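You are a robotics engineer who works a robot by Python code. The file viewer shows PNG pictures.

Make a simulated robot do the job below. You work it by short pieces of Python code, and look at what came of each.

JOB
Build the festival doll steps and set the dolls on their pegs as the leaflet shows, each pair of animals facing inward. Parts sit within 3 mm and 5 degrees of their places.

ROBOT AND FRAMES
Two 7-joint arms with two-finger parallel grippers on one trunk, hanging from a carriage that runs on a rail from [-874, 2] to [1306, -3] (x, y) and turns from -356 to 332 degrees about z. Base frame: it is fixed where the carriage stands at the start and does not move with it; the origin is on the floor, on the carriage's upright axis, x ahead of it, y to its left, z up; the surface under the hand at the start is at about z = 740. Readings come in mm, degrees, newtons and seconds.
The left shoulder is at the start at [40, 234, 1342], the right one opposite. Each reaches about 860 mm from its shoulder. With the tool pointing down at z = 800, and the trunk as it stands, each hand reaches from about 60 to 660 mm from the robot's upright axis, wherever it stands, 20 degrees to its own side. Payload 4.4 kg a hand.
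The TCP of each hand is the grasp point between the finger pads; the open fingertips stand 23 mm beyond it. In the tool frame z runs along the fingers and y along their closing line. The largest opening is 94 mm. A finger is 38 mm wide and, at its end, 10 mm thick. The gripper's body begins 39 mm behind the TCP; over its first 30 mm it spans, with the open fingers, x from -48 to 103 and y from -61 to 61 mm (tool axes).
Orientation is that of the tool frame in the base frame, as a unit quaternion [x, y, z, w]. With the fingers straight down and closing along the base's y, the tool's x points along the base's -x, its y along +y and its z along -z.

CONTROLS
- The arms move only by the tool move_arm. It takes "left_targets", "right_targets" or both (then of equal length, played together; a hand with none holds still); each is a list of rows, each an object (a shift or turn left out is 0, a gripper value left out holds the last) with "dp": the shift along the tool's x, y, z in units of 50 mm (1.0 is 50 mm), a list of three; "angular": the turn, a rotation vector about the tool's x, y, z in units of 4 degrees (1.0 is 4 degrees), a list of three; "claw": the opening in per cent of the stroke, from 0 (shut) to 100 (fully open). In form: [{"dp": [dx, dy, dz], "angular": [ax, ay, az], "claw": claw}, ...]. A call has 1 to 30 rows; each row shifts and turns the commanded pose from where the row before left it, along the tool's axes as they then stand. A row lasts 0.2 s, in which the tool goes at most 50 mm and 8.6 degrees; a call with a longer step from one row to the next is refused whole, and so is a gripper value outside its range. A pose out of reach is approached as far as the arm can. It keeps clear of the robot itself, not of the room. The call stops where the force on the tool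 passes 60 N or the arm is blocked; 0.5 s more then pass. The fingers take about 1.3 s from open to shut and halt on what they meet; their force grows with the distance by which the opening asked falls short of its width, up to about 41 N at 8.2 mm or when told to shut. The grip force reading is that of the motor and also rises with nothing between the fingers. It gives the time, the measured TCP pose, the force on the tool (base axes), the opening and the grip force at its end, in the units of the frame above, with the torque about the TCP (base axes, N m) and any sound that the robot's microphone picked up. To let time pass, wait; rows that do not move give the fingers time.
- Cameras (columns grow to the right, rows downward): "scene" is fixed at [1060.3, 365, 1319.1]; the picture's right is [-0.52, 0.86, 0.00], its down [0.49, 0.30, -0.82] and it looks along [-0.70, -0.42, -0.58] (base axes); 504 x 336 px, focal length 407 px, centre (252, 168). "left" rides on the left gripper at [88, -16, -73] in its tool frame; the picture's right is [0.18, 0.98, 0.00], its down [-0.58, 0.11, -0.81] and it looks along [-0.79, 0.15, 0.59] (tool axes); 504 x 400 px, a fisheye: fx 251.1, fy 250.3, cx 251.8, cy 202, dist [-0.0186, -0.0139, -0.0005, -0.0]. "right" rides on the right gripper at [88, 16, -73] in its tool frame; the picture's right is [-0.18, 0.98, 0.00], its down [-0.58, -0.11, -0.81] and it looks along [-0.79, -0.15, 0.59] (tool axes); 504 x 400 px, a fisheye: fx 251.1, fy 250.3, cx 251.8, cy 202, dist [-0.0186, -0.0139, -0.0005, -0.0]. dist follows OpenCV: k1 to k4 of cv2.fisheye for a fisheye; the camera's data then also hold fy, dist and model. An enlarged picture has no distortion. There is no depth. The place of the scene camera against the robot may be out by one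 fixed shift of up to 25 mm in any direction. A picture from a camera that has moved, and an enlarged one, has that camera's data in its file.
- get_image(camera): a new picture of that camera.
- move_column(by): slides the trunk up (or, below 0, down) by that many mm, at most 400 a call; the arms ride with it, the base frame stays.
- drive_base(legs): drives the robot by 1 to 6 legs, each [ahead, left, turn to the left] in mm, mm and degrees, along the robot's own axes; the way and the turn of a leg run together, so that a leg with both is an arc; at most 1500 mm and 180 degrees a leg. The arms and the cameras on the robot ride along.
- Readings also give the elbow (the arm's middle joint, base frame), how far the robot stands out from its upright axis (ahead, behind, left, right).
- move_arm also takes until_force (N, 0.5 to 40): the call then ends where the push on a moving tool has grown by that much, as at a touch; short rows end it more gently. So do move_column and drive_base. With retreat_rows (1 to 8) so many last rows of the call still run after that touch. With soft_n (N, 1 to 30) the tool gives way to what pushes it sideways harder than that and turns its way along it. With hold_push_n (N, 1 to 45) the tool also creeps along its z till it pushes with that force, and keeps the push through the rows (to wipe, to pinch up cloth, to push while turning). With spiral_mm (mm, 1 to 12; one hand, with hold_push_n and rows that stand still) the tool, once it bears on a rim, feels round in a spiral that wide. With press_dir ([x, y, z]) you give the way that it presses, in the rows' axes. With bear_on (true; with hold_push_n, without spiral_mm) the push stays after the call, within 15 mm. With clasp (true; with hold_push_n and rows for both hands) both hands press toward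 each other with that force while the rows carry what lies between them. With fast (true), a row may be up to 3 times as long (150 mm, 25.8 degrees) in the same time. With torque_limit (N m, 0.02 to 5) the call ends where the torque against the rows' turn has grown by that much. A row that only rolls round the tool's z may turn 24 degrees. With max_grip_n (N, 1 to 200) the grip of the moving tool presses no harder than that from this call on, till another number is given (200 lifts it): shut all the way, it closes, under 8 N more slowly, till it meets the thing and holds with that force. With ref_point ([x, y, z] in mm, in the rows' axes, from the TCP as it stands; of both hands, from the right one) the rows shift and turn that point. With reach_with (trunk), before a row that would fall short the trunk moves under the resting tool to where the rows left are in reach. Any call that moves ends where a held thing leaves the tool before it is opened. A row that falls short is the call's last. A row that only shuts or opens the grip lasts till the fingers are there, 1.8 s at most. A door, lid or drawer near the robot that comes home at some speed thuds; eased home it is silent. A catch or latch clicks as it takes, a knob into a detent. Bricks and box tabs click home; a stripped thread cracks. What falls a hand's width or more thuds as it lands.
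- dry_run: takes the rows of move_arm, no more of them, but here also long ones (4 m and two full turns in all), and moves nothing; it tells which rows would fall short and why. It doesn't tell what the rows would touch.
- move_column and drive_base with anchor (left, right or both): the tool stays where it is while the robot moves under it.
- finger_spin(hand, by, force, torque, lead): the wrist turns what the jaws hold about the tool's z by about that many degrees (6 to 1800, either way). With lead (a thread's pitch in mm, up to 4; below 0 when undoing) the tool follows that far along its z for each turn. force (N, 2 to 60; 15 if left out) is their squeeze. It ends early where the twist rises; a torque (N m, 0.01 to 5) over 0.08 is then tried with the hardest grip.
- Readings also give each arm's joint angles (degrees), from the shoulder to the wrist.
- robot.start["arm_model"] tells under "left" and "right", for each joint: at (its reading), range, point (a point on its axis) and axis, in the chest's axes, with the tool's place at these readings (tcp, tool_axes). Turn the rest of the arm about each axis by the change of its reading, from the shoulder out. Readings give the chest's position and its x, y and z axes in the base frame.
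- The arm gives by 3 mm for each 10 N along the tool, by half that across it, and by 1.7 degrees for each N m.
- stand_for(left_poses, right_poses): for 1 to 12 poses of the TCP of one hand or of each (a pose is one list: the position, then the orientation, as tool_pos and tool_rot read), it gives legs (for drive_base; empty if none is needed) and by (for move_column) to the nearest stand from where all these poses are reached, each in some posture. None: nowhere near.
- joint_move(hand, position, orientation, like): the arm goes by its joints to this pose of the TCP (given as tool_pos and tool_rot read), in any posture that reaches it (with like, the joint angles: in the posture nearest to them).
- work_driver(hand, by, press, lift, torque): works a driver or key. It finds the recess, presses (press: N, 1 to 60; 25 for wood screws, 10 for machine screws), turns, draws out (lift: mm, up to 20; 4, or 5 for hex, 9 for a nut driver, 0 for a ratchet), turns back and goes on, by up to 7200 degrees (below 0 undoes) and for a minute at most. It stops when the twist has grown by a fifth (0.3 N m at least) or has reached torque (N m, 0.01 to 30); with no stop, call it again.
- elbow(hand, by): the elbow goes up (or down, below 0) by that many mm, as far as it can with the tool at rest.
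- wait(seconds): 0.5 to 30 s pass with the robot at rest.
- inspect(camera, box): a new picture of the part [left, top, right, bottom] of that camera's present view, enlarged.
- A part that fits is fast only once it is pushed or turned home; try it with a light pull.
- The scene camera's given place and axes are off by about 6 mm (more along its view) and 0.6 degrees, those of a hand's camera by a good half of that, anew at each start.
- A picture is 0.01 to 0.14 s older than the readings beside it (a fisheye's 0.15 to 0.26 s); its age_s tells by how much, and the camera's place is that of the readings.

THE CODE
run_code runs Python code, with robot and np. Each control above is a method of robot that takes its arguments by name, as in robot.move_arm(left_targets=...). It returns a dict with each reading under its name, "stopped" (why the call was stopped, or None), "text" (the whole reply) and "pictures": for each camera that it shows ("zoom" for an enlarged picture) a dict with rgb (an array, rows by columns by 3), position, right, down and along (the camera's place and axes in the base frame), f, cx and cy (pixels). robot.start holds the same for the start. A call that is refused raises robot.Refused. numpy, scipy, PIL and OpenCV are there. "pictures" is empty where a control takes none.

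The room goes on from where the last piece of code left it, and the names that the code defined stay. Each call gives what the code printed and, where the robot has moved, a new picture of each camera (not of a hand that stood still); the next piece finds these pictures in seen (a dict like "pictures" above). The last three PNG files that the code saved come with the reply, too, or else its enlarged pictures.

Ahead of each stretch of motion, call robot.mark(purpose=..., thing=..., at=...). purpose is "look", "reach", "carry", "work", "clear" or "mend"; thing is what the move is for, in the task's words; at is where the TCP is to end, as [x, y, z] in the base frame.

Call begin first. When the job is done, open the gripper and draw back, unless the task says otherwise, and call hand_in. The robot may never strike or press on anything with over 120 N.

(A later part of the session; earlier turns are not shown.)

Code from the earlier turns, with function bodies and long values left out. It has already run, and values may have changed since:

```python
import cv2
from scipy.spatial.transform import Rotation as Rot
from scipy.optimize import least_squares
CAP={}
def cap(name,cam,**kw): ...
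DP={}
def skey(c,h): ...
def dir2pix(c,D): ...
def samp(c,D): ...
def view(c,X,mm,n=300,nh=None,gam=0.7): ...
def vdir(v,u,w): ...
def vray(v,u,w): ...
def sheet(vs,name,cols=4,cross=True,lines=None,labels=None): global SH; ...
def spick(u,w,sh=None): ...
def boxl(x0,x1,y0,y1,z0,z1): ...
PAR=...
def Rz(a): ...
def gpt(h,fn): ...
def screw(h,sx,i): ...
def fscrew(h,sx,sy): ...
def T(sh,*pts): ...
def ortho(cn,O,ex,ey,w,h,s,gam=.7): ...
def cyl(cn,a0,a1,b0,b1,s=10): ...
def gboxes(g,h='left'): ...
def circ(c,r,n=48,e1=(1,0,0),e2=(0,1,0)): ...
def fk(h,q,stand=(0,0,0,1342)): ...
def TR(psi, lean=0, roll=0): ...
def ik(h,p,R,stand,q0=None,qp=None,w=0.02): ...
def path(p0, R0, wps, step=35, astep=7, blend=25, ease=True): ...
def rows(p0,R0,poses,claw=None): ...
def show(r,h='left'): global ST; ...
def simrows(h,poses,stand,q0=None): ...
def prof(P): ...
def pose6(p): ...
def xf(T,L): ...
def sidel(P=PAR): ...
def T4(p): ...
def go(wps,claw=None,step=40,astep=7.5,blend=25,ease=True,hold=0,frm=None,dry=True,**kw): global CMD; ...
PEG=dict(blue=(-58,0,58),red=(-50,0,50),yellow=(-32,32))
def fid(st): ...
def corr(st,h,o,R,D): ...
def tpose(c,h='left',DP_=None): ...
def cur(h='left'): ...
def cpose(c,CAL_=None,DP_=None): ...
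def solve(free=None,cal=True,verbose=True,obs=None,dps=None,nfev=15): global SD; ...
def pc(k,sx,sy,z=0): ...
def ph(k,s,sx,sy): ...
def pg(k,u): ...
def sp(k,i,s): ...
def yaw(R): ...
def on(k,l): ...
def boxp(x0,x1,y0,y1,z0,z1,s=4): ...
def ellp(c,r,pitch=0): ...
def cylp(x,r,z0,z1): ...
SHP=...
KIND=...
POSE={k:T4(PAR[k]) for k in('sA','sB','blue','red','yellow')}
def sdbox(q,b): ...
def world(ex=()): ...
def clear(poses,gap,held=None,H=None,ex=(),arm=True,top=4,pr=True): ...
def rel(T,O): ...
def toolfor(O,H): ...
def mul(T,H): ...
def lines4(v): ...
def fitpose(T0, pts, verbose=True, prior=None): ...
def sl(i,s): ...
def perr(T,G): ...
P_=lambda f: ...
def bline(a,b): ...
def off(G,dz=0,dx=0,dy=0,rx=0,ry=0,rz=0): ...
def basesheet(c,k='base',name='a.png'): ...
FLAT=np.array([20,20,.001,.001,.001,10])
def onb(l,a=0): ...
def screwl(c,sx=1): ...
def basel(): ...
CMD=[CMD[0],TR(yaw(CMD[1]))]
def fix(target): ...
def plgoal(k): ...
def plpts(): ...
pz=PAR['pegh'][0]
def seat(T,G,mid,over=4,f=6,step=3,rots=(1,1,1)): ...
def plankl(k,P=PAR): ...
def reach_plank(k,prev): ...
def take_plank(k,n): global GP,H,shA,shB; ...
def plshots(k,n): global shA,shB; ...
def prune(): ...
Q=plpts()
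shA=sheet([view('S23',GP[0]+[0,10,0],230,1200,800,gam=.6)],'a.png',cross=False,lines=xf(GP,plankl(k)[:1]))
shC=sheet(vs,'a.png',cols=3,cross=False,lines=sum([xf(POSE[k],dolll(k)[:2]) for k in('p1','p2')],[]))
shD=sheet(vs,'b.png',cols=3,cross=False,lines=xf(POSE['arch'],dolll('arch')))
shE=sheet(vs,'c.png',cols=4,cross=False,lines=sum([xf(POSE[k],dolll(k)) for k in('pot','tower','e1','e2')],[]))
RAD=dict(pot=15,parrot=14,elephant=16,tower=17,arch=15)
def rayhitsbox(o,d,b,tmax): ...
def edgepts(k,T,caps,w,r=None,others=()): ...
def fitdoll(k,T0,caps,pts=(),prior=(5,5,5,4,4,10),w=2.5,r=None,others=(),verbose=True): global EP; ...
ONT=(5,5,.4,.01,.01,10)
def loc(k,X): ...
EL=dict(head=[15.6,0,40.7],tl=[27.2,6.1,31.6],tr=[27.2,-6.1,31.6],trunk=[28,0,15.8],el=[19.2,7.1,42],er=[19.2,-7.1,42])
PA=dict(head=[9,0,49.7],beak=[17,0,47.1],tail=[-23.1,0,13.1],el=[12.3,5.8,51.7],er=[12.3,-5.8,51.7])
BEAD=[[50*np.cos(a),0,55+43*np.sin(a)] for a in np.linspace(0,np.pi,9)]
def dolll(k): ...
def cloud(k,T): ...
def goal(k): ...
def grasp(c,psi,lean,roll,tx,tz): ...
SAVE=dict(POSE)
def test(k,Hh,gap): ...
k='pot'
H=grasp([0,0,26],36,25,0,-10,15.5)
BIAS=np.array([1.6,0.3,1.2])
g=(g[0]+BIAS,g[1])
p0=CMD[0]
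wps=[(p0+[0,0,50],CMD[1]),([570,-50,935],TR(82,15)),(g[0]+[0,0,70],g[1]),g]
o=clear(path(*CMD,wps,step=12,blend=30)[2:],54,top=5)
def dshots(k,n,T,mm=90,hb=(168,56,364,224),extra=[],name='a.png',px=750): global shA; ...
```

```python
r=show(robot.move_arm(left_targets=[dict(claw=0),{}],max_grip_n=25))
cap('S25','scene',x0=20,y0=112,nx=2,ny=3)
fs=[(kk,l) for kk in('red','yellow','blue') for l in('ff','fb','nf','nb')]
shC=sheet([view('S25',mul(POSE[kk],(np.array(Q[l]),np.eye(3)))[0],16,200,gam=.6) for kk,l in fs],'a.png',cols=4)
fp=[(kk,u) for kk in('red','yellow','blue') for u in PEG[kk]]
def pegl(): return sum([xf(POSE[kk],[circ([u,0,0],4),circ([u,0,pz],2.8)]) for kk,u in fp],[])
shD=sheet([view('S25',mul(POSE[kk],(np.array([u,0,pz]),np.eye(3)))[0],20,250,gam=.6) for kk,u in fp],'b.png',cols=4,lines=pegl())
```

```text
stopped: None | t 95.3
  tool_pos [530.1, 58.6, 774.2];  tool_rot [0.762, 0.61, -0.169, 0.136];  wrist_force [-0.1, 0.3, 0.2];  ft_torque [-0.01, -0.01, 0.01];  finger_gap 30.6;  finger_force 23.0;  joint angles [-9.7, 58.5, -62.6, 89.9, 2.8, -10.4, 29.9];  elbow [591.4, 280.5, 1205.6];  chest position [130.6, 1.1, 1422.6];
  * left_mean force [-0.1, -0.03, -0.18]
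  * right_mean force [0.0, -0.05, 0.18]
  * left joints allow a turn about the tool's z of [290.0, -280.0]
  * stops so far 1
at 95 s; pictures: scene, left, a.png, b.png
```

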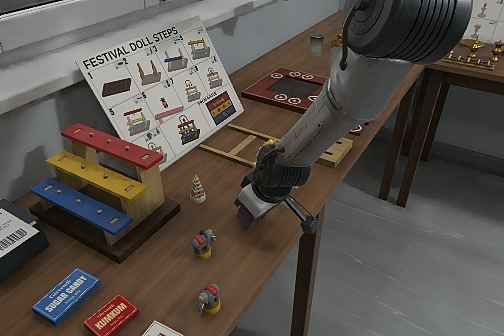

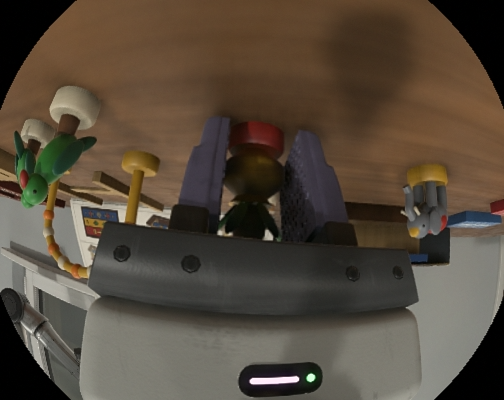

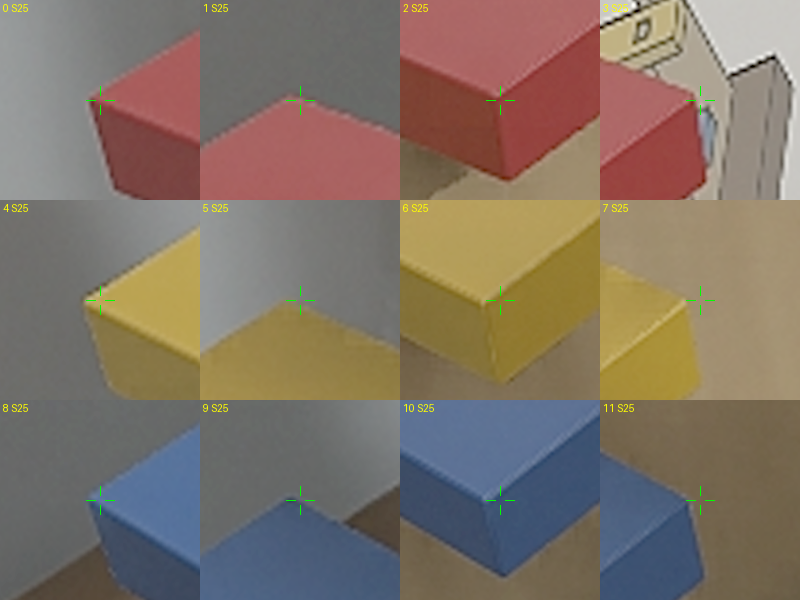

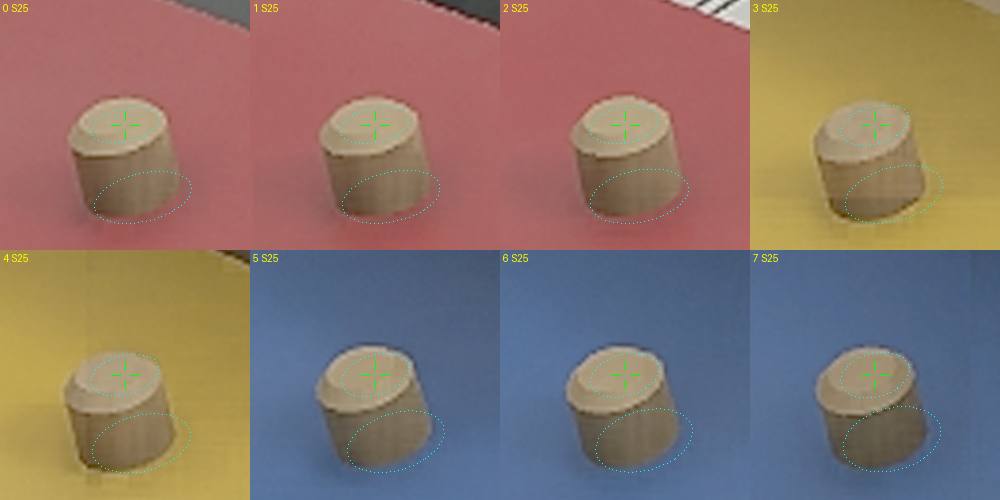

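```python
pts=[(88,97),(294,93),(499,97),(694,92),(83,300),(287,298),(485,303),(686,301),(88,497),(291,495),(485,499),(688,499)]
for i,kk in enumerate(('red','yellow','blue')):
    POSE[kk]=fitpose(plgoal(kk),[(Q[l],shC,pt) for (_,l),pt in zip(fs[4*i:4*i+4],pts[4*i:4*i+4])],prior=FLAT)
H=(H[0]+H[1]@[0,0,1.8],H[1])
def carry(k,n,wmid,hov=13,gap=30,bias=(1.2,0,1.2),lift=45,minc=2.5,app=(0,0,45),**kw):
    G=goal(k);tp,tR=toolfor(G,H);tp=tp+bias
    wps=[(CMD[0]+[0,0,lift],CMD[1])]+wmid(tp,tR)+[(tp+app,tR),(tp+[0,0,hov],tR)]
    o=clear([(p-bias,R) for p,R in path(*CMD,wps,step=8)[6:]],gap,k,H,top=6);assert o[0][1][0]>minc
    robot.mark(purpose='carry',thing=NAME[k]+' onto its peg',at=tp.round().tolist())
    go(wps,step=32,astep=7,hold=2)
    dshots(k,n,mul(cur(),H),extra=pegl(),**kw)
NAME=dict(pot='pot doll',arch='garland arch',p1='first parrot',p2='second parrot',tower='temple tower doll',e1='first elephant',e2='second elephant')
carry('pot',26,lambda tp,tR:[([560,-30,950],TR(70,25)),(tp+[-10,40,50],tR)],gap=31)
```

```text
fit [ 0.04 -1.    0.   -0.    0.    0.04] +- [0.09 0.1  0.   0.   0.   0.03] res [3.2 3.2 3.2 0.8]
fit [ 0.71 -0.98  0.   -0.    0.   -0.03] +- [0.08 0.1  0.   0.   0.   0.03] res [2.1 1.9 1.5 1. ]
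fit [ 0.5  -0.81  0.   -0.    0.   -0.06] +- [0.07 0.09 0.   0.   0.   0.03] res [1.3 1.4 0.7 1.2]
clear [(('pot', 'red'), (13.0, 48)), (('fing', 'red'), (18.2, 48)), (('pot', 'sB'), (40.6, 29)), (('fing', 'sB'), (45.9, 30)), (('grip', 'table'), (54.0, 0)), (('pot', 'yellow'), (56.5, 48))] ('q', array([ 39.,  56., -76.,  93.,  76., -42., -39.]))
stopped: None | t 99.0
  tool_pos [625.6, -215.2, 933.4];  tool_rot [0.867, 0.448, -0.194, 0.1];  wrist_force [-0.9, -0.8, -0.4];  ft_torque [0.03, 0.02, -0.04];  finger_gap 30.6;  finger_force 23.4;  joint angles [42.5, 56.0, -81.6, 92.5, 77.5, -39.1, -37.5];  elbow [682.2, 119.5, 1252.1];  chest position [130.6, 1.2, 1422.5];
  * left_mean force [0.68, -0.4, -0.72]
  * right_mean force [0.24, -0.27, -0.18]
  * left joints allow a turn about the tool's z of [130.0, -210.0]
  * stops so far 1
  rows 18 err [-2.45 -1.29 -3.13] [-0.1   0.17  0.07]
at 99 s; pictures: scene, left, a.png
```

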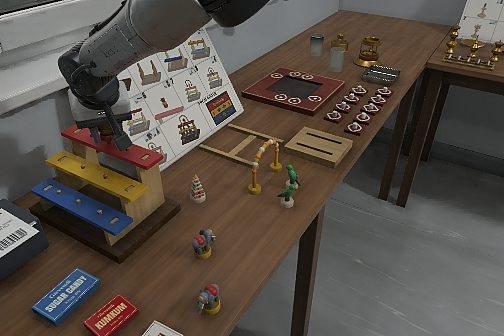

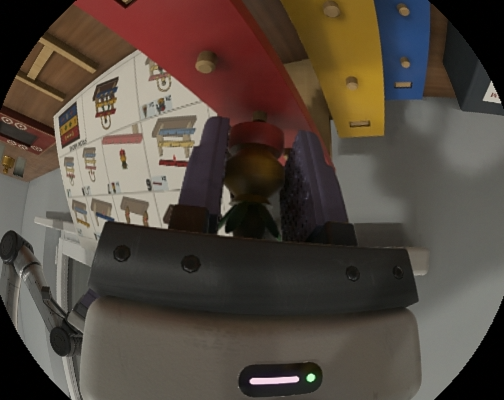

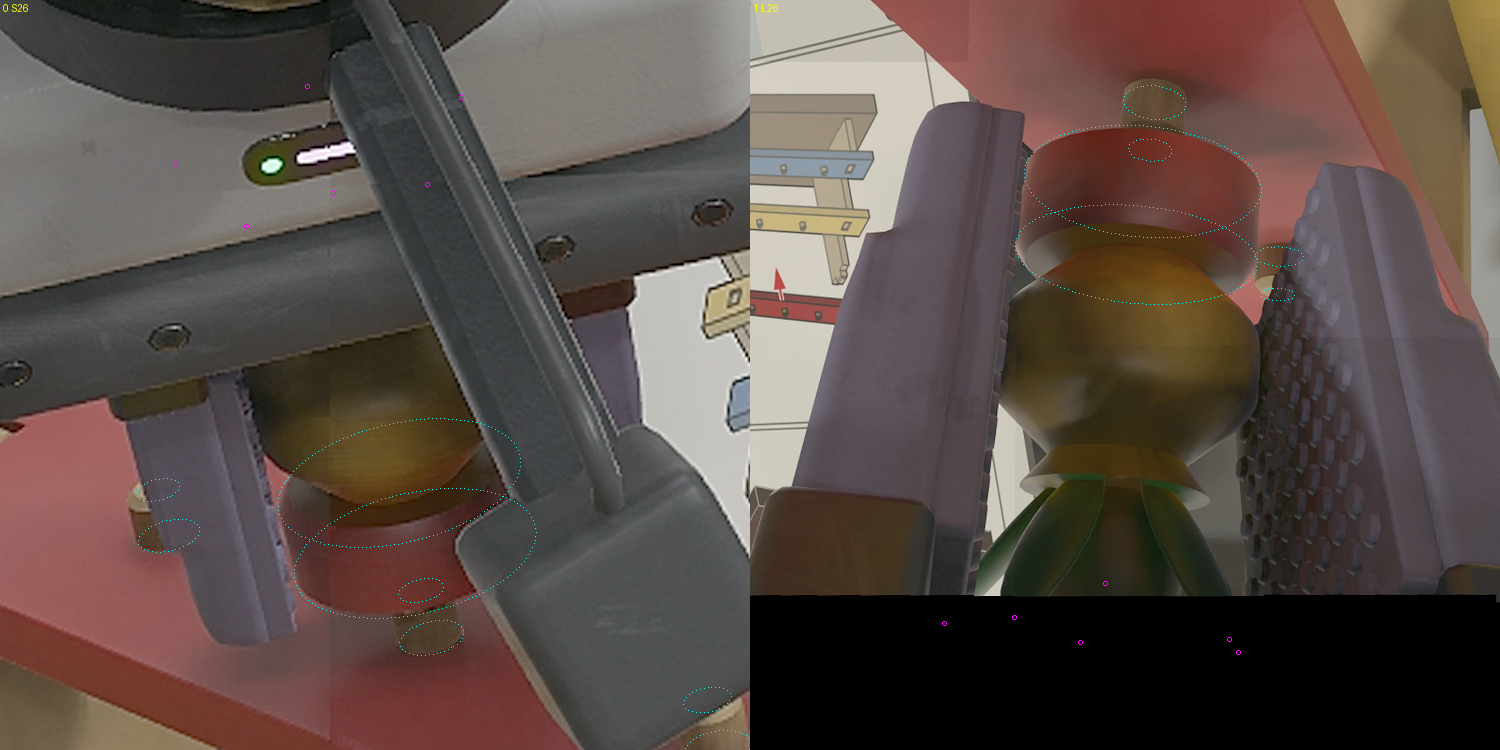

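```python
def findedge(c,X,tg,w,thr=1.0):
    o,R=cpose(c);d=(X-o)/np.linalg.norm(X-o);n=np.cross(tg,d);n/=np.linalg.norm(n);t2=np.cross(n,d);ss=np.arange(-w-.6,w+.6,.06)
    G=X+ss[None,:,None]*n+np.linspace(-.5,.5,5)[:,None,None]*t2
    raw=samp(c,(G-o)@R).astype(float)
    if (raw.sum(2)<3).any(): return None
    pr=cv2.GaussianBlur(raw.mean(0)[None],(0,0),2.5)[0];g=np.linalg.norm(np.gradient(pr,axis=0),axis=1);g[:10]=0;g[-10:]=0;i=g.argmax()
    if g[i]>thr and 10<i<len(g)-11:
        e=R.T@(X+ss[i]*n-o);return e/np.linalg.norm(e)
def locate(n,held=None,screws=(),sx=1,sh=None,pts=()):
    c=CAP['L%s'%n];key=skey(c,'left');DP.setdefault(key,np.zeros(6));a,b,cc,dd,ee=PAR['pl']
    segs=[]
    for kk in PEG:
        for P in xf(POSE[kk],[boxl(-a,a,-b,b,0,0)[0]]+[boxl(s*cc-dd,s*cc+dd,-ee,ee,0,0)[0] for s in(-1,1)]):
            segs+=[(kk,P[i],P[i+1]) for i in range(4)]
    so=[(screw('left',sx,i),)+(lambda v,a,b:(v['c'],vdir(v,a,b)))(*spick(*pt,sh or shA)) for i,pt in screws]
    B=gboxes(c['st']['left_finger_gap']/2);del B[3]
    for w in(3,1.5,.7):
        o,R=cpose(c);tt,tR=tpose(c);ob=[]
        occ=np.vstack([xf(mul((tt,tR),H) if j==held else POSE[j],[SHP[KIND[j]][::2]])[0] for j in NAME])
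        for kk,A,Bb in segs:
            L=np.linalg.norm(Bb-A)
            for u in np.linspace(0,1,max(4,int(L/5)+2))[1:-1]:
                X=A+u*(Bb-A);d=X-o;D=np.linalg.norm(d);d/=D
                if d@R[:,2]<.35 or any(rayhitsbox(tR.T@(o-tt),tR.T@d,np.array(bx)+[-1,1]*3,D) for bx in B): continue
                if any(rayhitsbox(POSE[j][1].T@(o-POSE[j][0]),POSE[j][1].T@d,(-121,121,-24,24,-10,1),D) for j in PEG if j!=kk): continue
                q=occ-o;al=q@d
                if ((np.linalg.norm(q-al[:,None]*d,axis=1)<4.5)&(al<D)).any(): continue
                e=findedge(c,X,(Bb-A)/L,w)
                if e is not None: ob.append((A,Bb,e,D))
        A,Bb,E,D=[np.array(z) for z in zip(*ob)]
        def res(x):
            Dd={**DP,key:x};o,R=cpose(c,None,Dd);nn=np.cross(A-o,Bb-o);nn/=np.linalg.norm(nn,axis=1)[:,None];r=[(nn*(E@R.T)).sum(1)*D/.35]
            for f,cs,d in so:
                o2,R2=cpose(cs);r.append(np.cross(f(PAR,cs,Dd)-o2,R2@d)/.2)
            return np.concatenate(r+[x/[1,1,1,.12,.12,.12]])
        s=least_squares(res,DP[key],loss='soft_l1');DP[key]=s.x
    print('locate',s.x,'+-',np.sqrt(np.diag(np.linalg.inv(s.jac.T@s.jac))),'n',len(ob),'med',np.median(abs(s.fun[:len(ob)])).round(2),'scr',s.fun[len(ob):-6].round(1))
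cap('L26','left',box=(112,0,448,224))
locate(26,'pot',[(2,(14,374)),(1,(169,337)),(-1,(555,248)),(-2,(712,211))])
TD=fitdoll(k,mul(cur(),H),('S26','L26'),prior=(2,2,2,1,1,1),w=1.5)
print(perr(TD,goal(k)),perr(cur(),CMD))
shB=sheet([view(c+'26',TD[0]+[0,0,5],60,600,gam=.65) for c in'SL'],'a.png',cross=False,lines=lambda v:xf(TD,dolll(k)[:1])+pegl())
```

```text
locate [-0.47 -0.73  0.23 -0.13 -0.07  0.07] +- [0.11 0.19 0.12 0.04 0.06 0.04] n 172 med 0.42 scr [ 1.9 -0.7 -0.9  0.9 -1.   0.6  1.1 -0.6 -0.5  0.6 -0.5 -0. ]
pot fit [-0.6  -1.03 -0.8   0.34  0.25 -0.  ] +- [0.32 0.78 0.46 0.9  0.75 1.  ] man [] edges {'S26': 11, 'L26': 29} rms 0.46
[-2.35 -3.22 10.56  0.1   0.35  0.14] [-2.92 -2.02 -2.91 -0.24  0.1   0.14]
at 99 s; pictures: a.png
```

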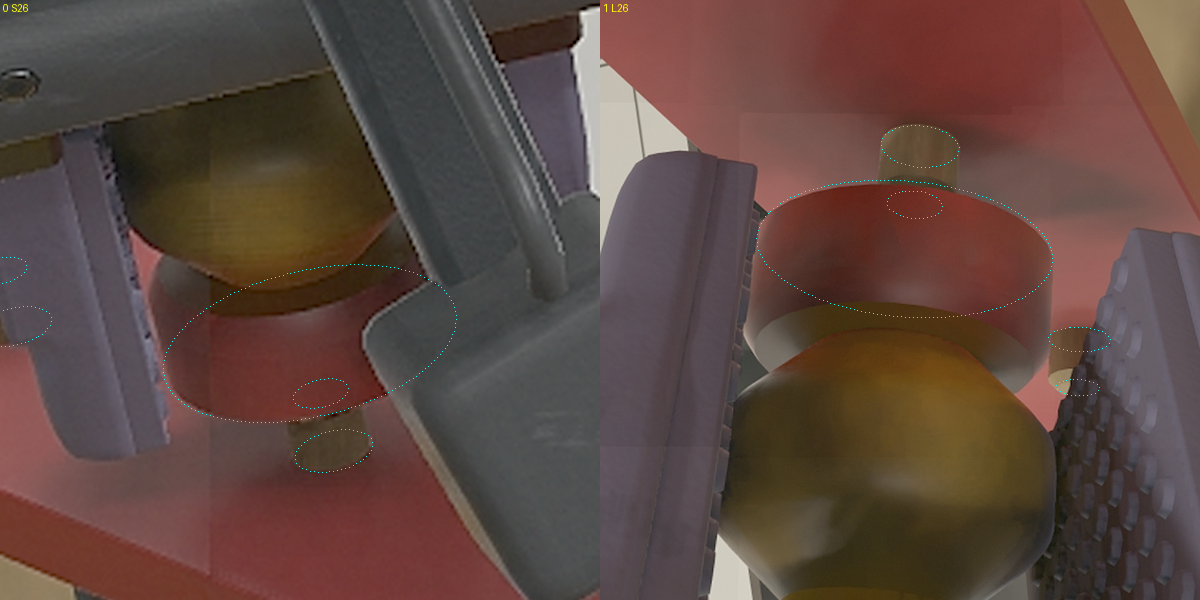

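```python
s24=dict(vs=[view('S24',POSE[k][0]+[0,0,25],90,750)],cols=1)
def locpick(k,n,so,r=None):
    c=CAP['L%s'%n];key=skey(c,'left');DP.setdefault(key,np.zeros(6))
    for it in range(2):
        Tm=fitdoll(k,POSE[k],('L%s'%n,),prior=(3,3,3,.01,.01,1),w=2.5,r=r,verbose=it==1)
        o,R=cpose(c);d=R.T@(Tm[0]-o);dist=np.linalg.norm(d);d/=dist
        def res(x):
            Dd={**DP,key:x};o,R=cpose(c,None,Dd);r=[np.cross(POSE[k][0]-o,R@d)/.15]
            for f,cs,e in so:
                o2,R2=cpose(cs);r.append(np.cross(f(PAR,cs,Dd)-o2,R2@e)/.3)
            return np.concatenate(r+[x/[.9,.9,.9,.1,.1,.1]])
        s=least_squares(res,DP[key]);DP[key]=s.x
    print(s.x,s.fun[:-6].round(1),'range by size',dist,'by position',np.linalg.norm(POSE[k][0]-cpose(c)[0]));return rel(tpose(c),POSE[k])
def sob(f,pt,sh): v,a,b=spick(*pt,sh);return f,v['c'],vdir(v,a,b)
Hp=locpick(k,24,[sob(fscrew('left',-1,1),(228,353),s24),sob(fscrew('left',1,1),(345,487),s24)])
print(Hp[0],H[0],rel(cur(),TD)[0])
```

```text
pot fit [ 0.1   0.78  0.39  0.   -0.   -0.  ] +- [0.09 0.6  0.38 0.01 0.01 1.  ] man [] edges {'L24': 39} rms 0.35
[ 0.45 -0.14 -0.87 -0.    0.03 -0.  ] [ 0.1 -0.1  0.1 -0.2 -0.3  0.3  0.3 -0.3 -0.1] range by size 136.22316404909063 by position 137.1003653628407
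[ 0.55 -0.61 37.39] [ 0.23 -0.   37.43] [-0.51  0.1  38.67]
at 99 s; pictures: none, as the robot has not moved
```

```python
H=(np.array([.4,0,37.5]),H[1])
TD=fitdoll(k,mul(cur(),H),('S26','L26'),prior=(.6,.6,.6,1,1,1),w=1.5);print(perr(TD,goal(k)))
seat(TD,goal(k),9.5,over=3.5,f=3.5,step=2,rots=(0,0,0))
def after(k,n):
    dshots(k,n,goal(k),mm=80,px=600,hb=(196,84,336,196))
after(k,27)
```

```text
pot fit [-0.37 -0.34 -0.23  0.69  0.46 -0.  ] +- [0.22 0.48 0.31 0.96 0.75 1.  ] man [] edges {'S26': 12, 'L26': 29} rms 0.48
[-2.05 -2.42 10.99  0.46  0.56  0.14]
stopped: stopped in row 10 (left hand): the force on the tool changed by as much as was asked; the commanded pose now lies on the row's line, as far along as the tool got | t 101.5
  tool_pos [628.5, -211.5, 922.5];  tool_rot [0.867, 0.448, -0.194, 0.1];  wrist_force [-0.5, -0.1, 0.8];  ft_torque [-0.02, -0.01, 0.03];  finger_gap 30.6;  finger_force 22.7;  joint angles [41.6, 55.3, -81.5, 90.5, 78.4, -38.2, -39.4];  elbow [681.7, 119.6, 1246.4];  chest position [130.6, 1.2, 1422.4];
  * left joints allow a turn about the tool's z of [130.0, -220.0]
  * stops so far 1
  * stopped in row 10 (left hand) the force on the tool changed by as much as was asked; the commanded pose now lies on the row's line, as far along as the tool got
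  rows 11 err [-1.6   0.    0.46] [-0.1   0.17  0.07]
height over seat by readings -0.1
at 101 s; pictures: scene, left, a.png
```

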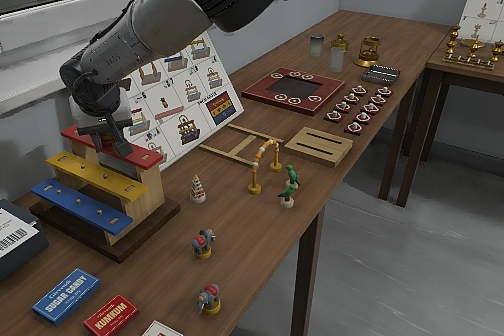

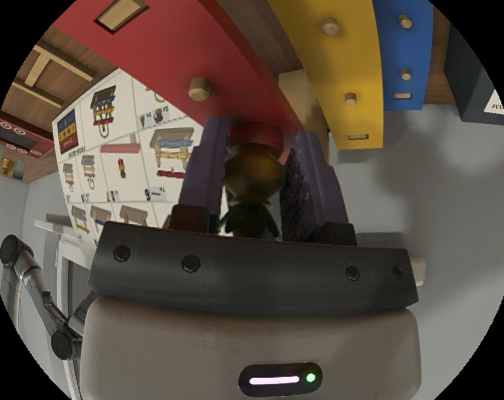

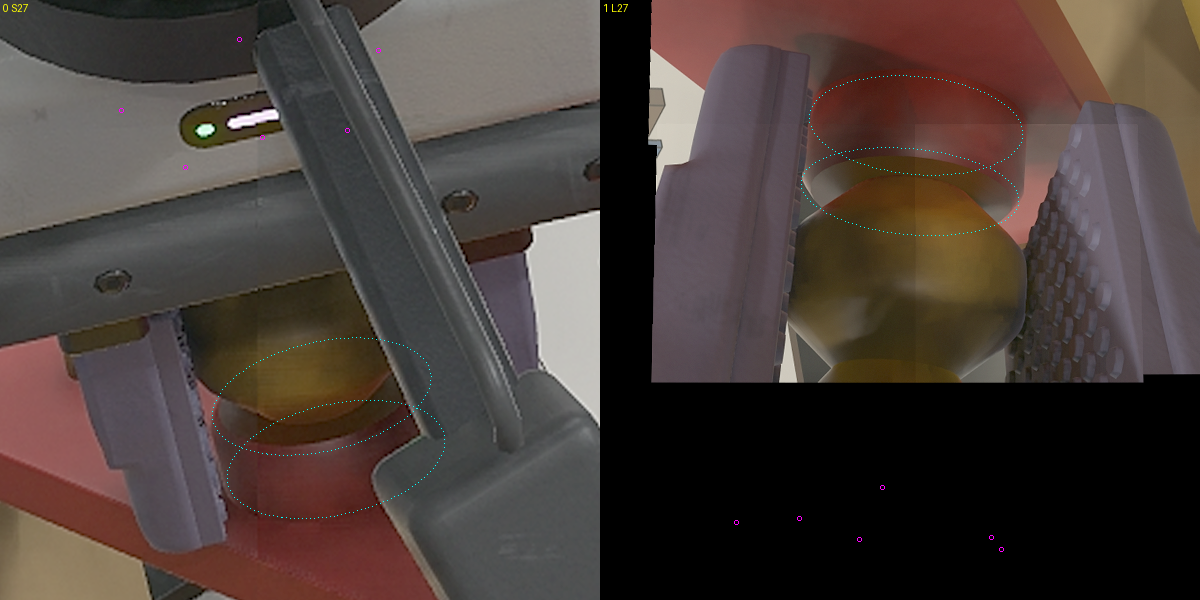

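```python
POSE['pot']=goal('pot')
def reachdoll(k,prev,Hh,claw0,claw,out,mid,bias=(2.2,.6,1.8),above=(0,0,60),minc=2.5):
    global H
    H=Hh;g=toolfor(POSE[k],H);g=(g[0]+bias,g[1]);p0=CMD[0]
    wps=[(p0+o_,CMD[1]) for o_ in out]+mid+[(g[0]+above,g[1]),g]
    ps=path(*CMD,wps,step=8,blend=25);b0=CMD[0]-toolfor(POSE[prev],HP)[0]
    n0=sum(np.linalg.norm(p-p0)<np.linalg.norm(out[-1])*.8 for p,R in ps)
    o=clear([(p-b0,R) for p,R in ps[:n0]],claw0*.94,top=4,arm=False)+clear([(p-bias,R) for p,R in ps[n0:]],claw*.94,top=6)
    assert min(a[1][0] for a in o)>minc
    ps=path(*CMD,wps,35,7.5,25);rw=rows(*CMD,ps)+[{},{}];assert robot.dry_run(left_targets=rw)['text'].startswith('every')
    if claw!=claw0: rw[sum(np.linalg.norm(p-p0)<np.linalg.norm(out[-1])*.8 for p,R in ps)+1]['claw']=claw
    robot.mark(purpose='clear',thing=NAME[prev],at=np.round(p0+out[-1]).tolist())
    robot.move_arm(left_targets=[dict(claw=claw0)])
    robot.mark(purpose='reach',thing=NAME[k],at=g[0].round().tolist())
    r=show(robot.move_arm(left_targets=rw));CMD[:]=cur() if r['stopped'] else ps[-1]
    print('to grasp',perr(cur(),toolfor(POSE[k],H)))
HP=H;k='arch'
reachdoll(k,'pot',grasp([0,0,98],0,0,0,-9.6,10),55,40,[np.array([14,20,55])],[([500,-80,965],TR(25,10))])
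dshots(k,28,off(POSE[k],50),mm=170,extra=xf(POSE[k],dolll(k)),hb=(168,0,364,224))
cap('S28b','scene',x0=60,y0=100,nx=1,ny=1);sheet([view('S28b',POSE['pot'][0]+[0,0,25],90,600)],'b.png',cross=False,lines=xf(POSE['pot'],dolll('pot')));
```

```text
clear [(('fing', 'red'), (7.8, 0)), (('fing', 'pot'), (9.8, 1)), (('rail', 'pot'), (22.8, 0)), (('bbox', 'pot'), (29.7, 0))] 
clear [(('fing', 'arch'), (12.7, 46)), (('fing', 'pot'), (14.1, 0)), (('fing', 'p2'), (38.0, 48)), (('rail', 'arch'), (43.0, 48)), (('bbox', 'arch'), (50.4, 48)), (('fing', 'red'), (55.1, 12))] ('q', array([  24.,   50., -103.,  116.,   16.,  -64.,  -32.]))
stopped: None | t 105.8
  tool_pos [396.3, 2.2, 845.4];  tool_rot [1.0, -0.001, -0.002, 0.003];  wrist_force [0.6, 0.8, 0.3];  ft_torque [-0.03, -0.01, -0.01];  finger_gap 39.4;  finger_force 0.0;  joint angles [24.2, 50.1, -103.1, 115.4, 15.6, -63.0, -31.8];  elbow [628.2, 156.0, 1182.6];  chest position [130.7, 1.1, 1422.9];
  * left_mean force [0.41, -0.04, -0.43]
  * right_mean force [0.17, -0.01, 0.14]
  * left joints allow a turn about the tool's z of [170.0, -300.0]
  * stops so far 1
to grasp [ 0.17 -0.14 -1.72 -0.29  0.26  0.01]
at 106 s; pictures: scene, left, a.png, b.png
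```

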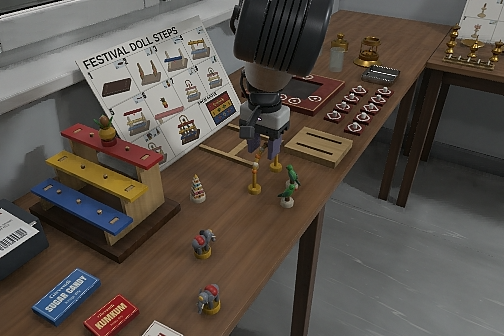

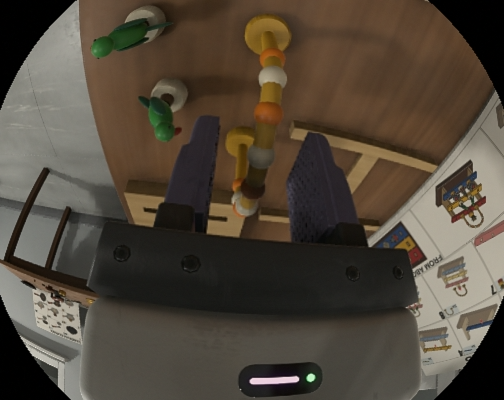

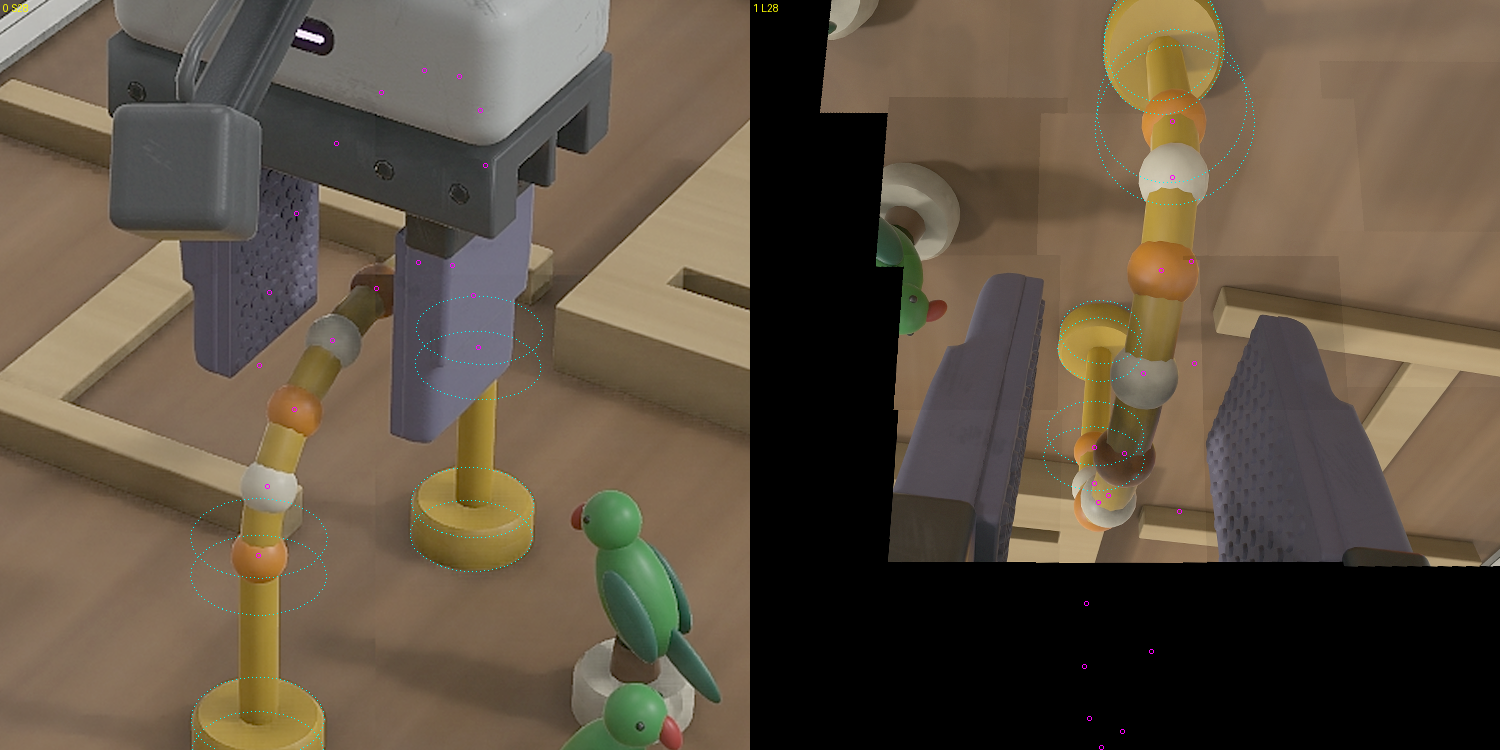

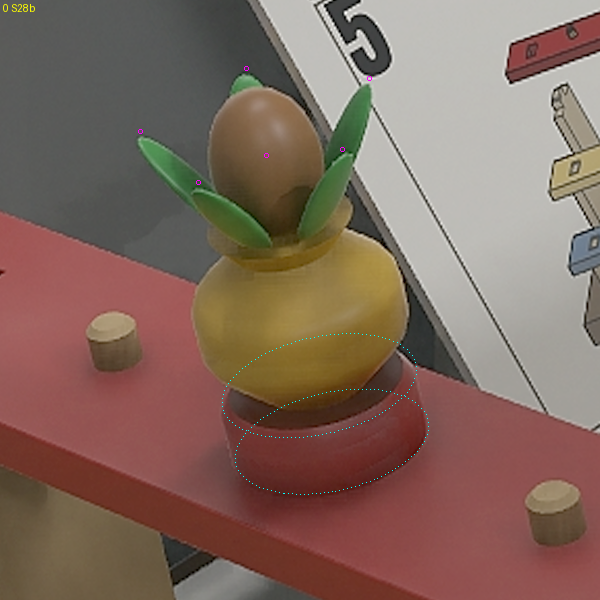

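```python
r=show(robot.move_arm(left_targets=[dict(claw=0),{}]));assert 7<r['left_finger_gap']<14
H=rel(cur(),POSE[k]);H=(H[0],np.diag([1.,-1,-1]))
carry('arch',29,lambda tp,tR:[([480,-70,1045],TR(40)),(tp+[-15,15,90],TR(86))],gap=12,bias=(2.4,1,2.8),lift=70,app=(0,0,60),hov=12,mm=170,hb=(112,0,448,224),px=900)
```

```text
stopped: None | t 108.0
  tool_pos [396.3, 2.3, 845.3];  tool_rot [1.0, -0.001, -0.002, 0.003];  wrist_force [0.6, -0.5, 0.1];  ft_torque [-0.01, -0.01, -0.03];  finger_gap 11.2;  finger_force 24.0;  joint angles [24.2, 50.1, -103.0, 115.4, 15.6, -63.0, -31.8];  elbow [628.2, 156.0, 1182.6];  chest position [130.6, 1.2, 1422.9];
  * left_mean force [0.05, 0.07, -0.01]
  * right_mean force [0.05, -0.2, -0.14]
  * left joints allow a turn about the tool's z of [170.0, -300.0]
  * stops so far 1
clear [(('arch', 'red'), (12.0, 58)), (('arch', 'pot'), (16.5, 53)), (('arch', 'sA'), (27.3, 58)), (('arch', 'sB'), (29.0, 58)), (('fing', 'pot'), (35.7, 58)), (('arch', 'p2'), (43.9, 0))] ('q', array([ 45.,  53., -72., 103.,  60., -78.,  17.]))
stopped: None | t 112.5
  tool_pos [619.1, -215.1, 1005.0];  tool_rot [0.705, 0.709, -0.006, 0.003];  wrist_force [-1.0, 1.1, -0.8];  ft_torque [-0.02, -0.01, 0.0];  finger_gap 11.2;  finger_force 23.8;  joint angles [44.3, 52.8, -71.5, 103.8, 59.5, -77.3, 17.0];  elbow [683.2, 95.1, 1252.2];  chest position [131.9, -0.3, 1421.7];
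  * left_mean force [-0.27, -0.37, -1.04]
  * right_mean force [-0.02, -0.12, 0.18]
  * left joints allow a turn about the tool's z of [200.0, -220.0]
  * stops so far 1
  rows 22 err [-1.55  1.16 -4.33] [-0.67  0.27 -0.26]
at 113 s; pictures: scene, left, a.png
```

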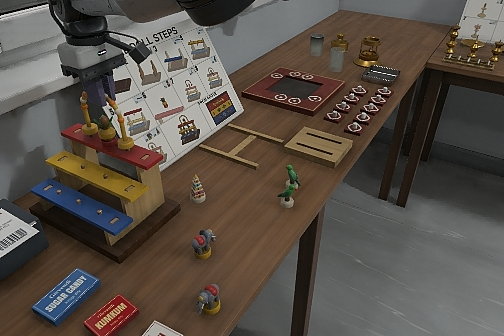

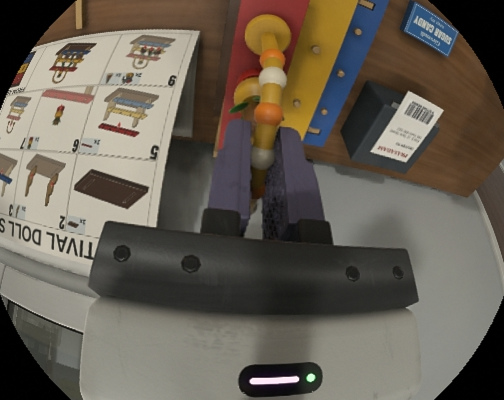

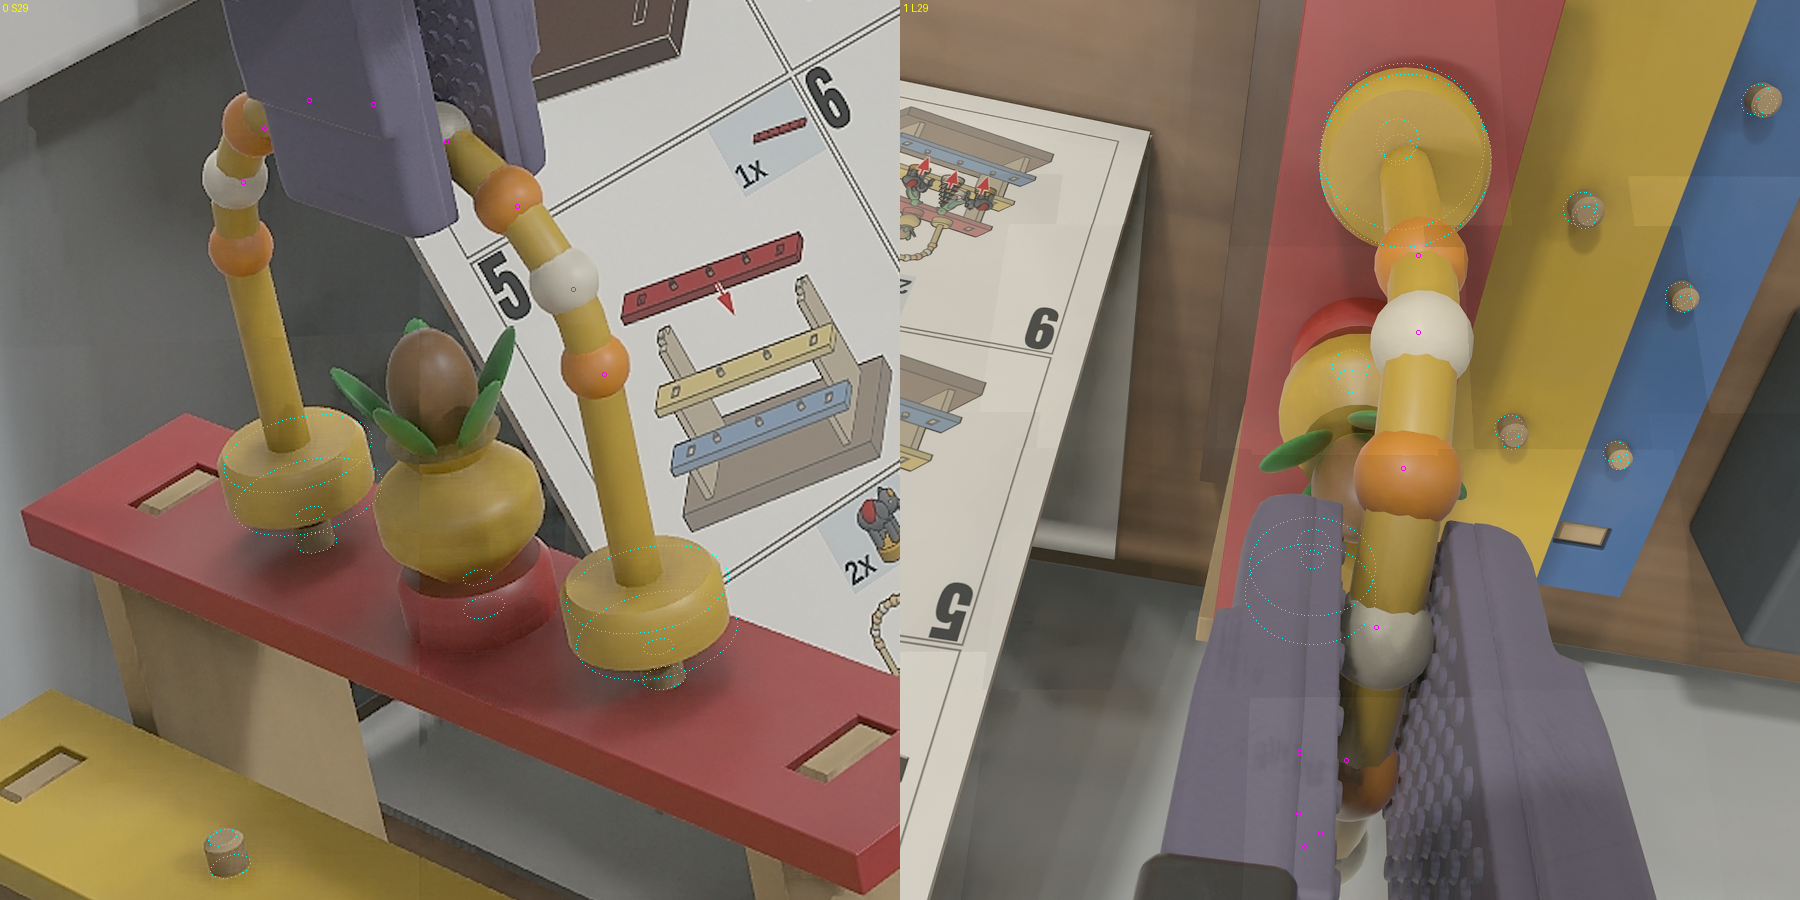

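```python
locate(29,'arch')
Bd=np.array(BEAD)+[.3,0,0]
TD=fitdoll(k,mul(cur(),H),('S29','L29'),[(Bd[0],shA,(595,366)),(Bd[1],shA,(564,281)),(Bd[2],shA,(508,199)),(Bd[8],shA,(241,247)),(Bd[7],shA,(235,176)),(Bd[0],shA,(1421,263)),(Bd[1],shA,(1422,343)),(Bd[2],shA,(1407,479))],prior=(3,3,3,2,2,2),w=1.5,others=('pot',))
e=perr(TD,goal(k));print(e,perr(cur(),CMD))
```

```text
locate [-1.55 -1.07  0.15  0.09 -0.23  0.12] +- [0.18 0.37 0.31 0.08 0.07 0.05] n 151 med 0.11 scr []
arch fit [ 0.83 -1.28  0.48  0.09  0.1   0.  ] +- [0.08 0.09 0.09 0.07 0.17 0.07] man [2.6 2.3 2.4 2.7 2.7 2.2 1.5 1.8] edges {'S29': 71, 'L29': 20} rms 0.75
[ 0.04 -1.29 11.2  -0.49  0.13 -0.14] [-3.1   0.09 -4.18 -0.59  0.04 -0.14]
at 113 s; pictures: none, as the robot has not moved
```

```python
seat(TD,goal(k),9.5,over=3.5,f=4,step=2,rots=(.8,0,0))
cap('S30','scene',x0=66,y0=106,nx=1,ny=1);sheet([view('S30',POSE['pot'][0]+[0,0,20],140,1000,700)],'b.png',cross=False,lines=xf(goal(k),dolll(k)));
```

```text
stopped: None | t 114.7
  tool_pos [618.9, -216.1, 994.0];  tool_rot [0.705, 0.709, -0.001, 0.002];  wrist_force [-0.7, 0.6, 3.7];  ft_torque [-0.1, -0.01, 0.01];  finger_gap 11.2;  finger_force 24.1;  joint angles [43.7, 51.8, -71.9, 102.1, 58.7, -76.7, 16.6];  elbow [681.3, 94.1, 1244.9];  chest position [131.9, -0.3, 1421.7];
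  * left_mean force [-0.62, 0.68, 2.78]
  * right_mean force [-0.03, 0.38, 0.21]
  * left joints allow a turn about the tool's z of [200.0, -220.0]
  * stops so far 1
  rows 10 err [-1.72 -0.36 -0.71] [-0.58 -0.05 -0.26]
height over seat by readings 0.1
at 115 s; pictures: scene, left, b.png
```

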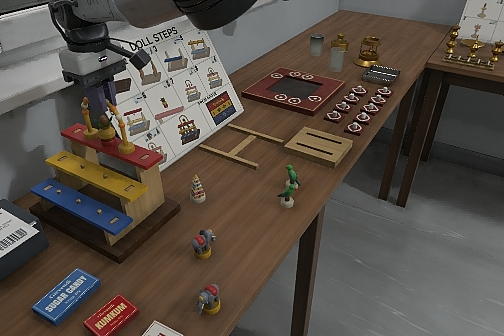

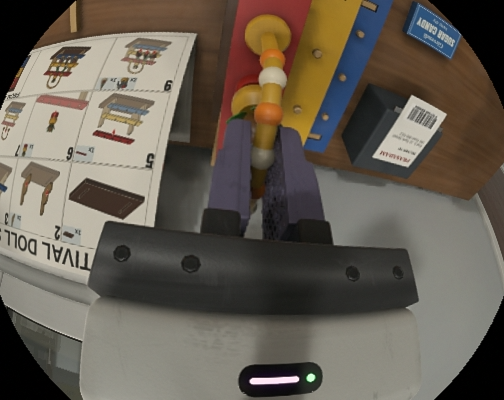

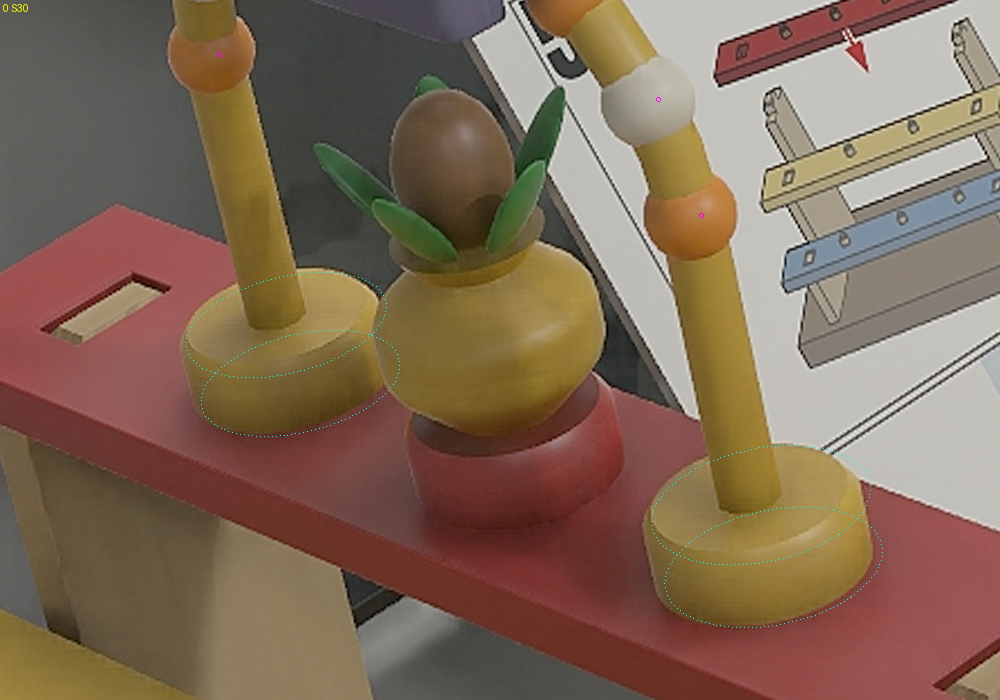

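```python
POSE['arch']=fitdoll('arch',off(goal('arch'),0,.5,-.5),('S30',),prior=(3,3,.01,.01,.01,2),w=1.5,others=('pot',));print(perr(POSE['arch'],goal('arch')))
HP=rel(cur(),POSE['arch']);k='p1'
reachdoll(k,'arch',grasp([0,0,32],0,-15,9,6,15.5),42,42,[np.array([0,8,45])],[([540,-70,1010],TR(93,-6,4))],bias=(2.2,.6,3.5),above=(0,0,70))
dshots(k,31,POSE[k],hb=(196,56,364,224))
```

```text
arch fit [ 0.07 -0.48  0.   -0.   -0.   -0.35] +- [0.08 0.1  0.01 0.01 0.01 0.07] man [] edges {'S30': 66} rms 0.31
[ 0.57 -0.98  0.   -0.   -0.   -0.35]
clear [(('fing', 'arch'), (13.0, 2)), (('fing', 'pot'), (30.0, 0)), (('rail', 'arch'), (43.3, 0)), (('bbox', 'arch'), (50.0, 0))] 
clear [(('fing', 'p1'), (8.7, 57)), (('grip', 'table'), (13.0, 59)), (('fing', 'arch'), (19.9, 3)), (('fing', 'p2'), (21.5, 58)), (('rail', 'p1'), (33.4, 59)), (('rail', 'p2'), (39.8, 59))] ('q', array([ 11.,  54., -87.,  99.,  40., -53.,  34.]))
stopped: None | t 119.6
  tool_pos [442.8, 77.0, 784.5];  tool_rot [0.664, 0.732, 0.023, -0.148];  wrist_force [-0.4, -0.7, -0.3];  ft_torque [-0.03, -0.01, 0.0];  finger_gap 39.0;  finger_force 0.0;  joint angles [11.3, 53.7, -87.4, 99.3, 40.0, -52.0, 34.1];  elbow [610.2, 210.1, 1179.7];  chest position [131.9, -0.2, 1422.1];
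  * left_mean force [-0.26, -0.17, -0.29]
  * right_mean force [0.09, 0.17, -0.06]
  * left joints allow a turn about the tool's z of [240.0, -220.0]
  * stops so far 1
to grasp [ 1.62 -0.31  0.3  -0.46  0.35 -0.11]
at 120 s; pictures: scene, left, a.png
```

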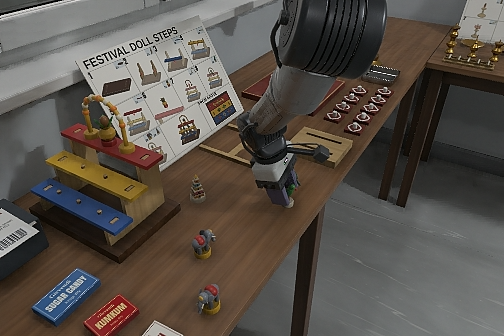

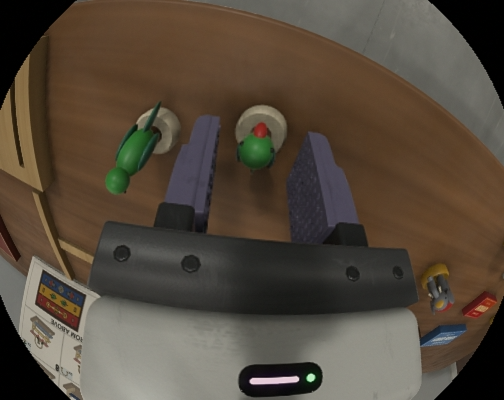

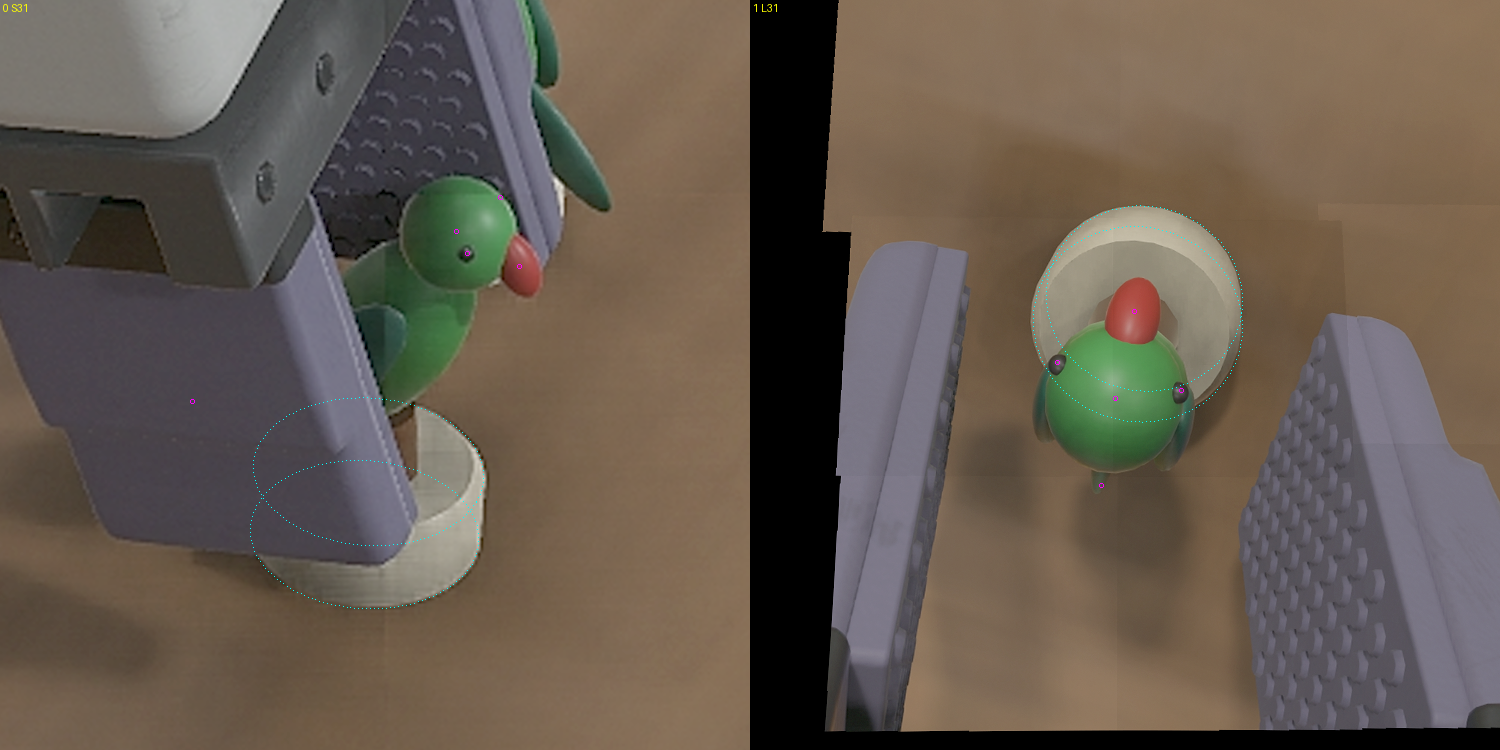

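```python
g=fix(toolfor(POSE[k],H));d=g[0]-CMD[0];d=CMD[1][:,1]*(d@CMD[1][:,1])
go([(CMD[0]+d,CMD[1])],claw=0,hold=7,max_grip_n=15)
dshots(k,32,POSE[k],hb=(196,56,364,224))
```

```text
stopped: None | t 121.7
  tool_pos [439.8, 76.8, 785.2];  tool_rot [0.664, 0.733, 0.023, -0.148];  wrist_force [0.1, 0.2, -0.1];  ft_torque [0.0, 0.03, 0.01];  finger_gap 15.2;  finger_force 10.4;  joint angles [11.2, 53.6, -87.3, 99.5, 39.8, -52.3, 34.4];  elbow [612.2, 207.1, 1182.3];  chest position [131.8, -0.2, 1422.1];
  * left_mean force [0.03, 0.22, 0.04]
  * right_mean force [-0.06, 0.06, 0.01]
  * left joints allow a turn about the tool's z of [240.0, -220.0]
  * stops so far 1
  rows 8 err [-2.11 -0.94 -2.73] [-0.46  0.33 -0.03]
at 122 s; pictures: scene, left, a.png
```

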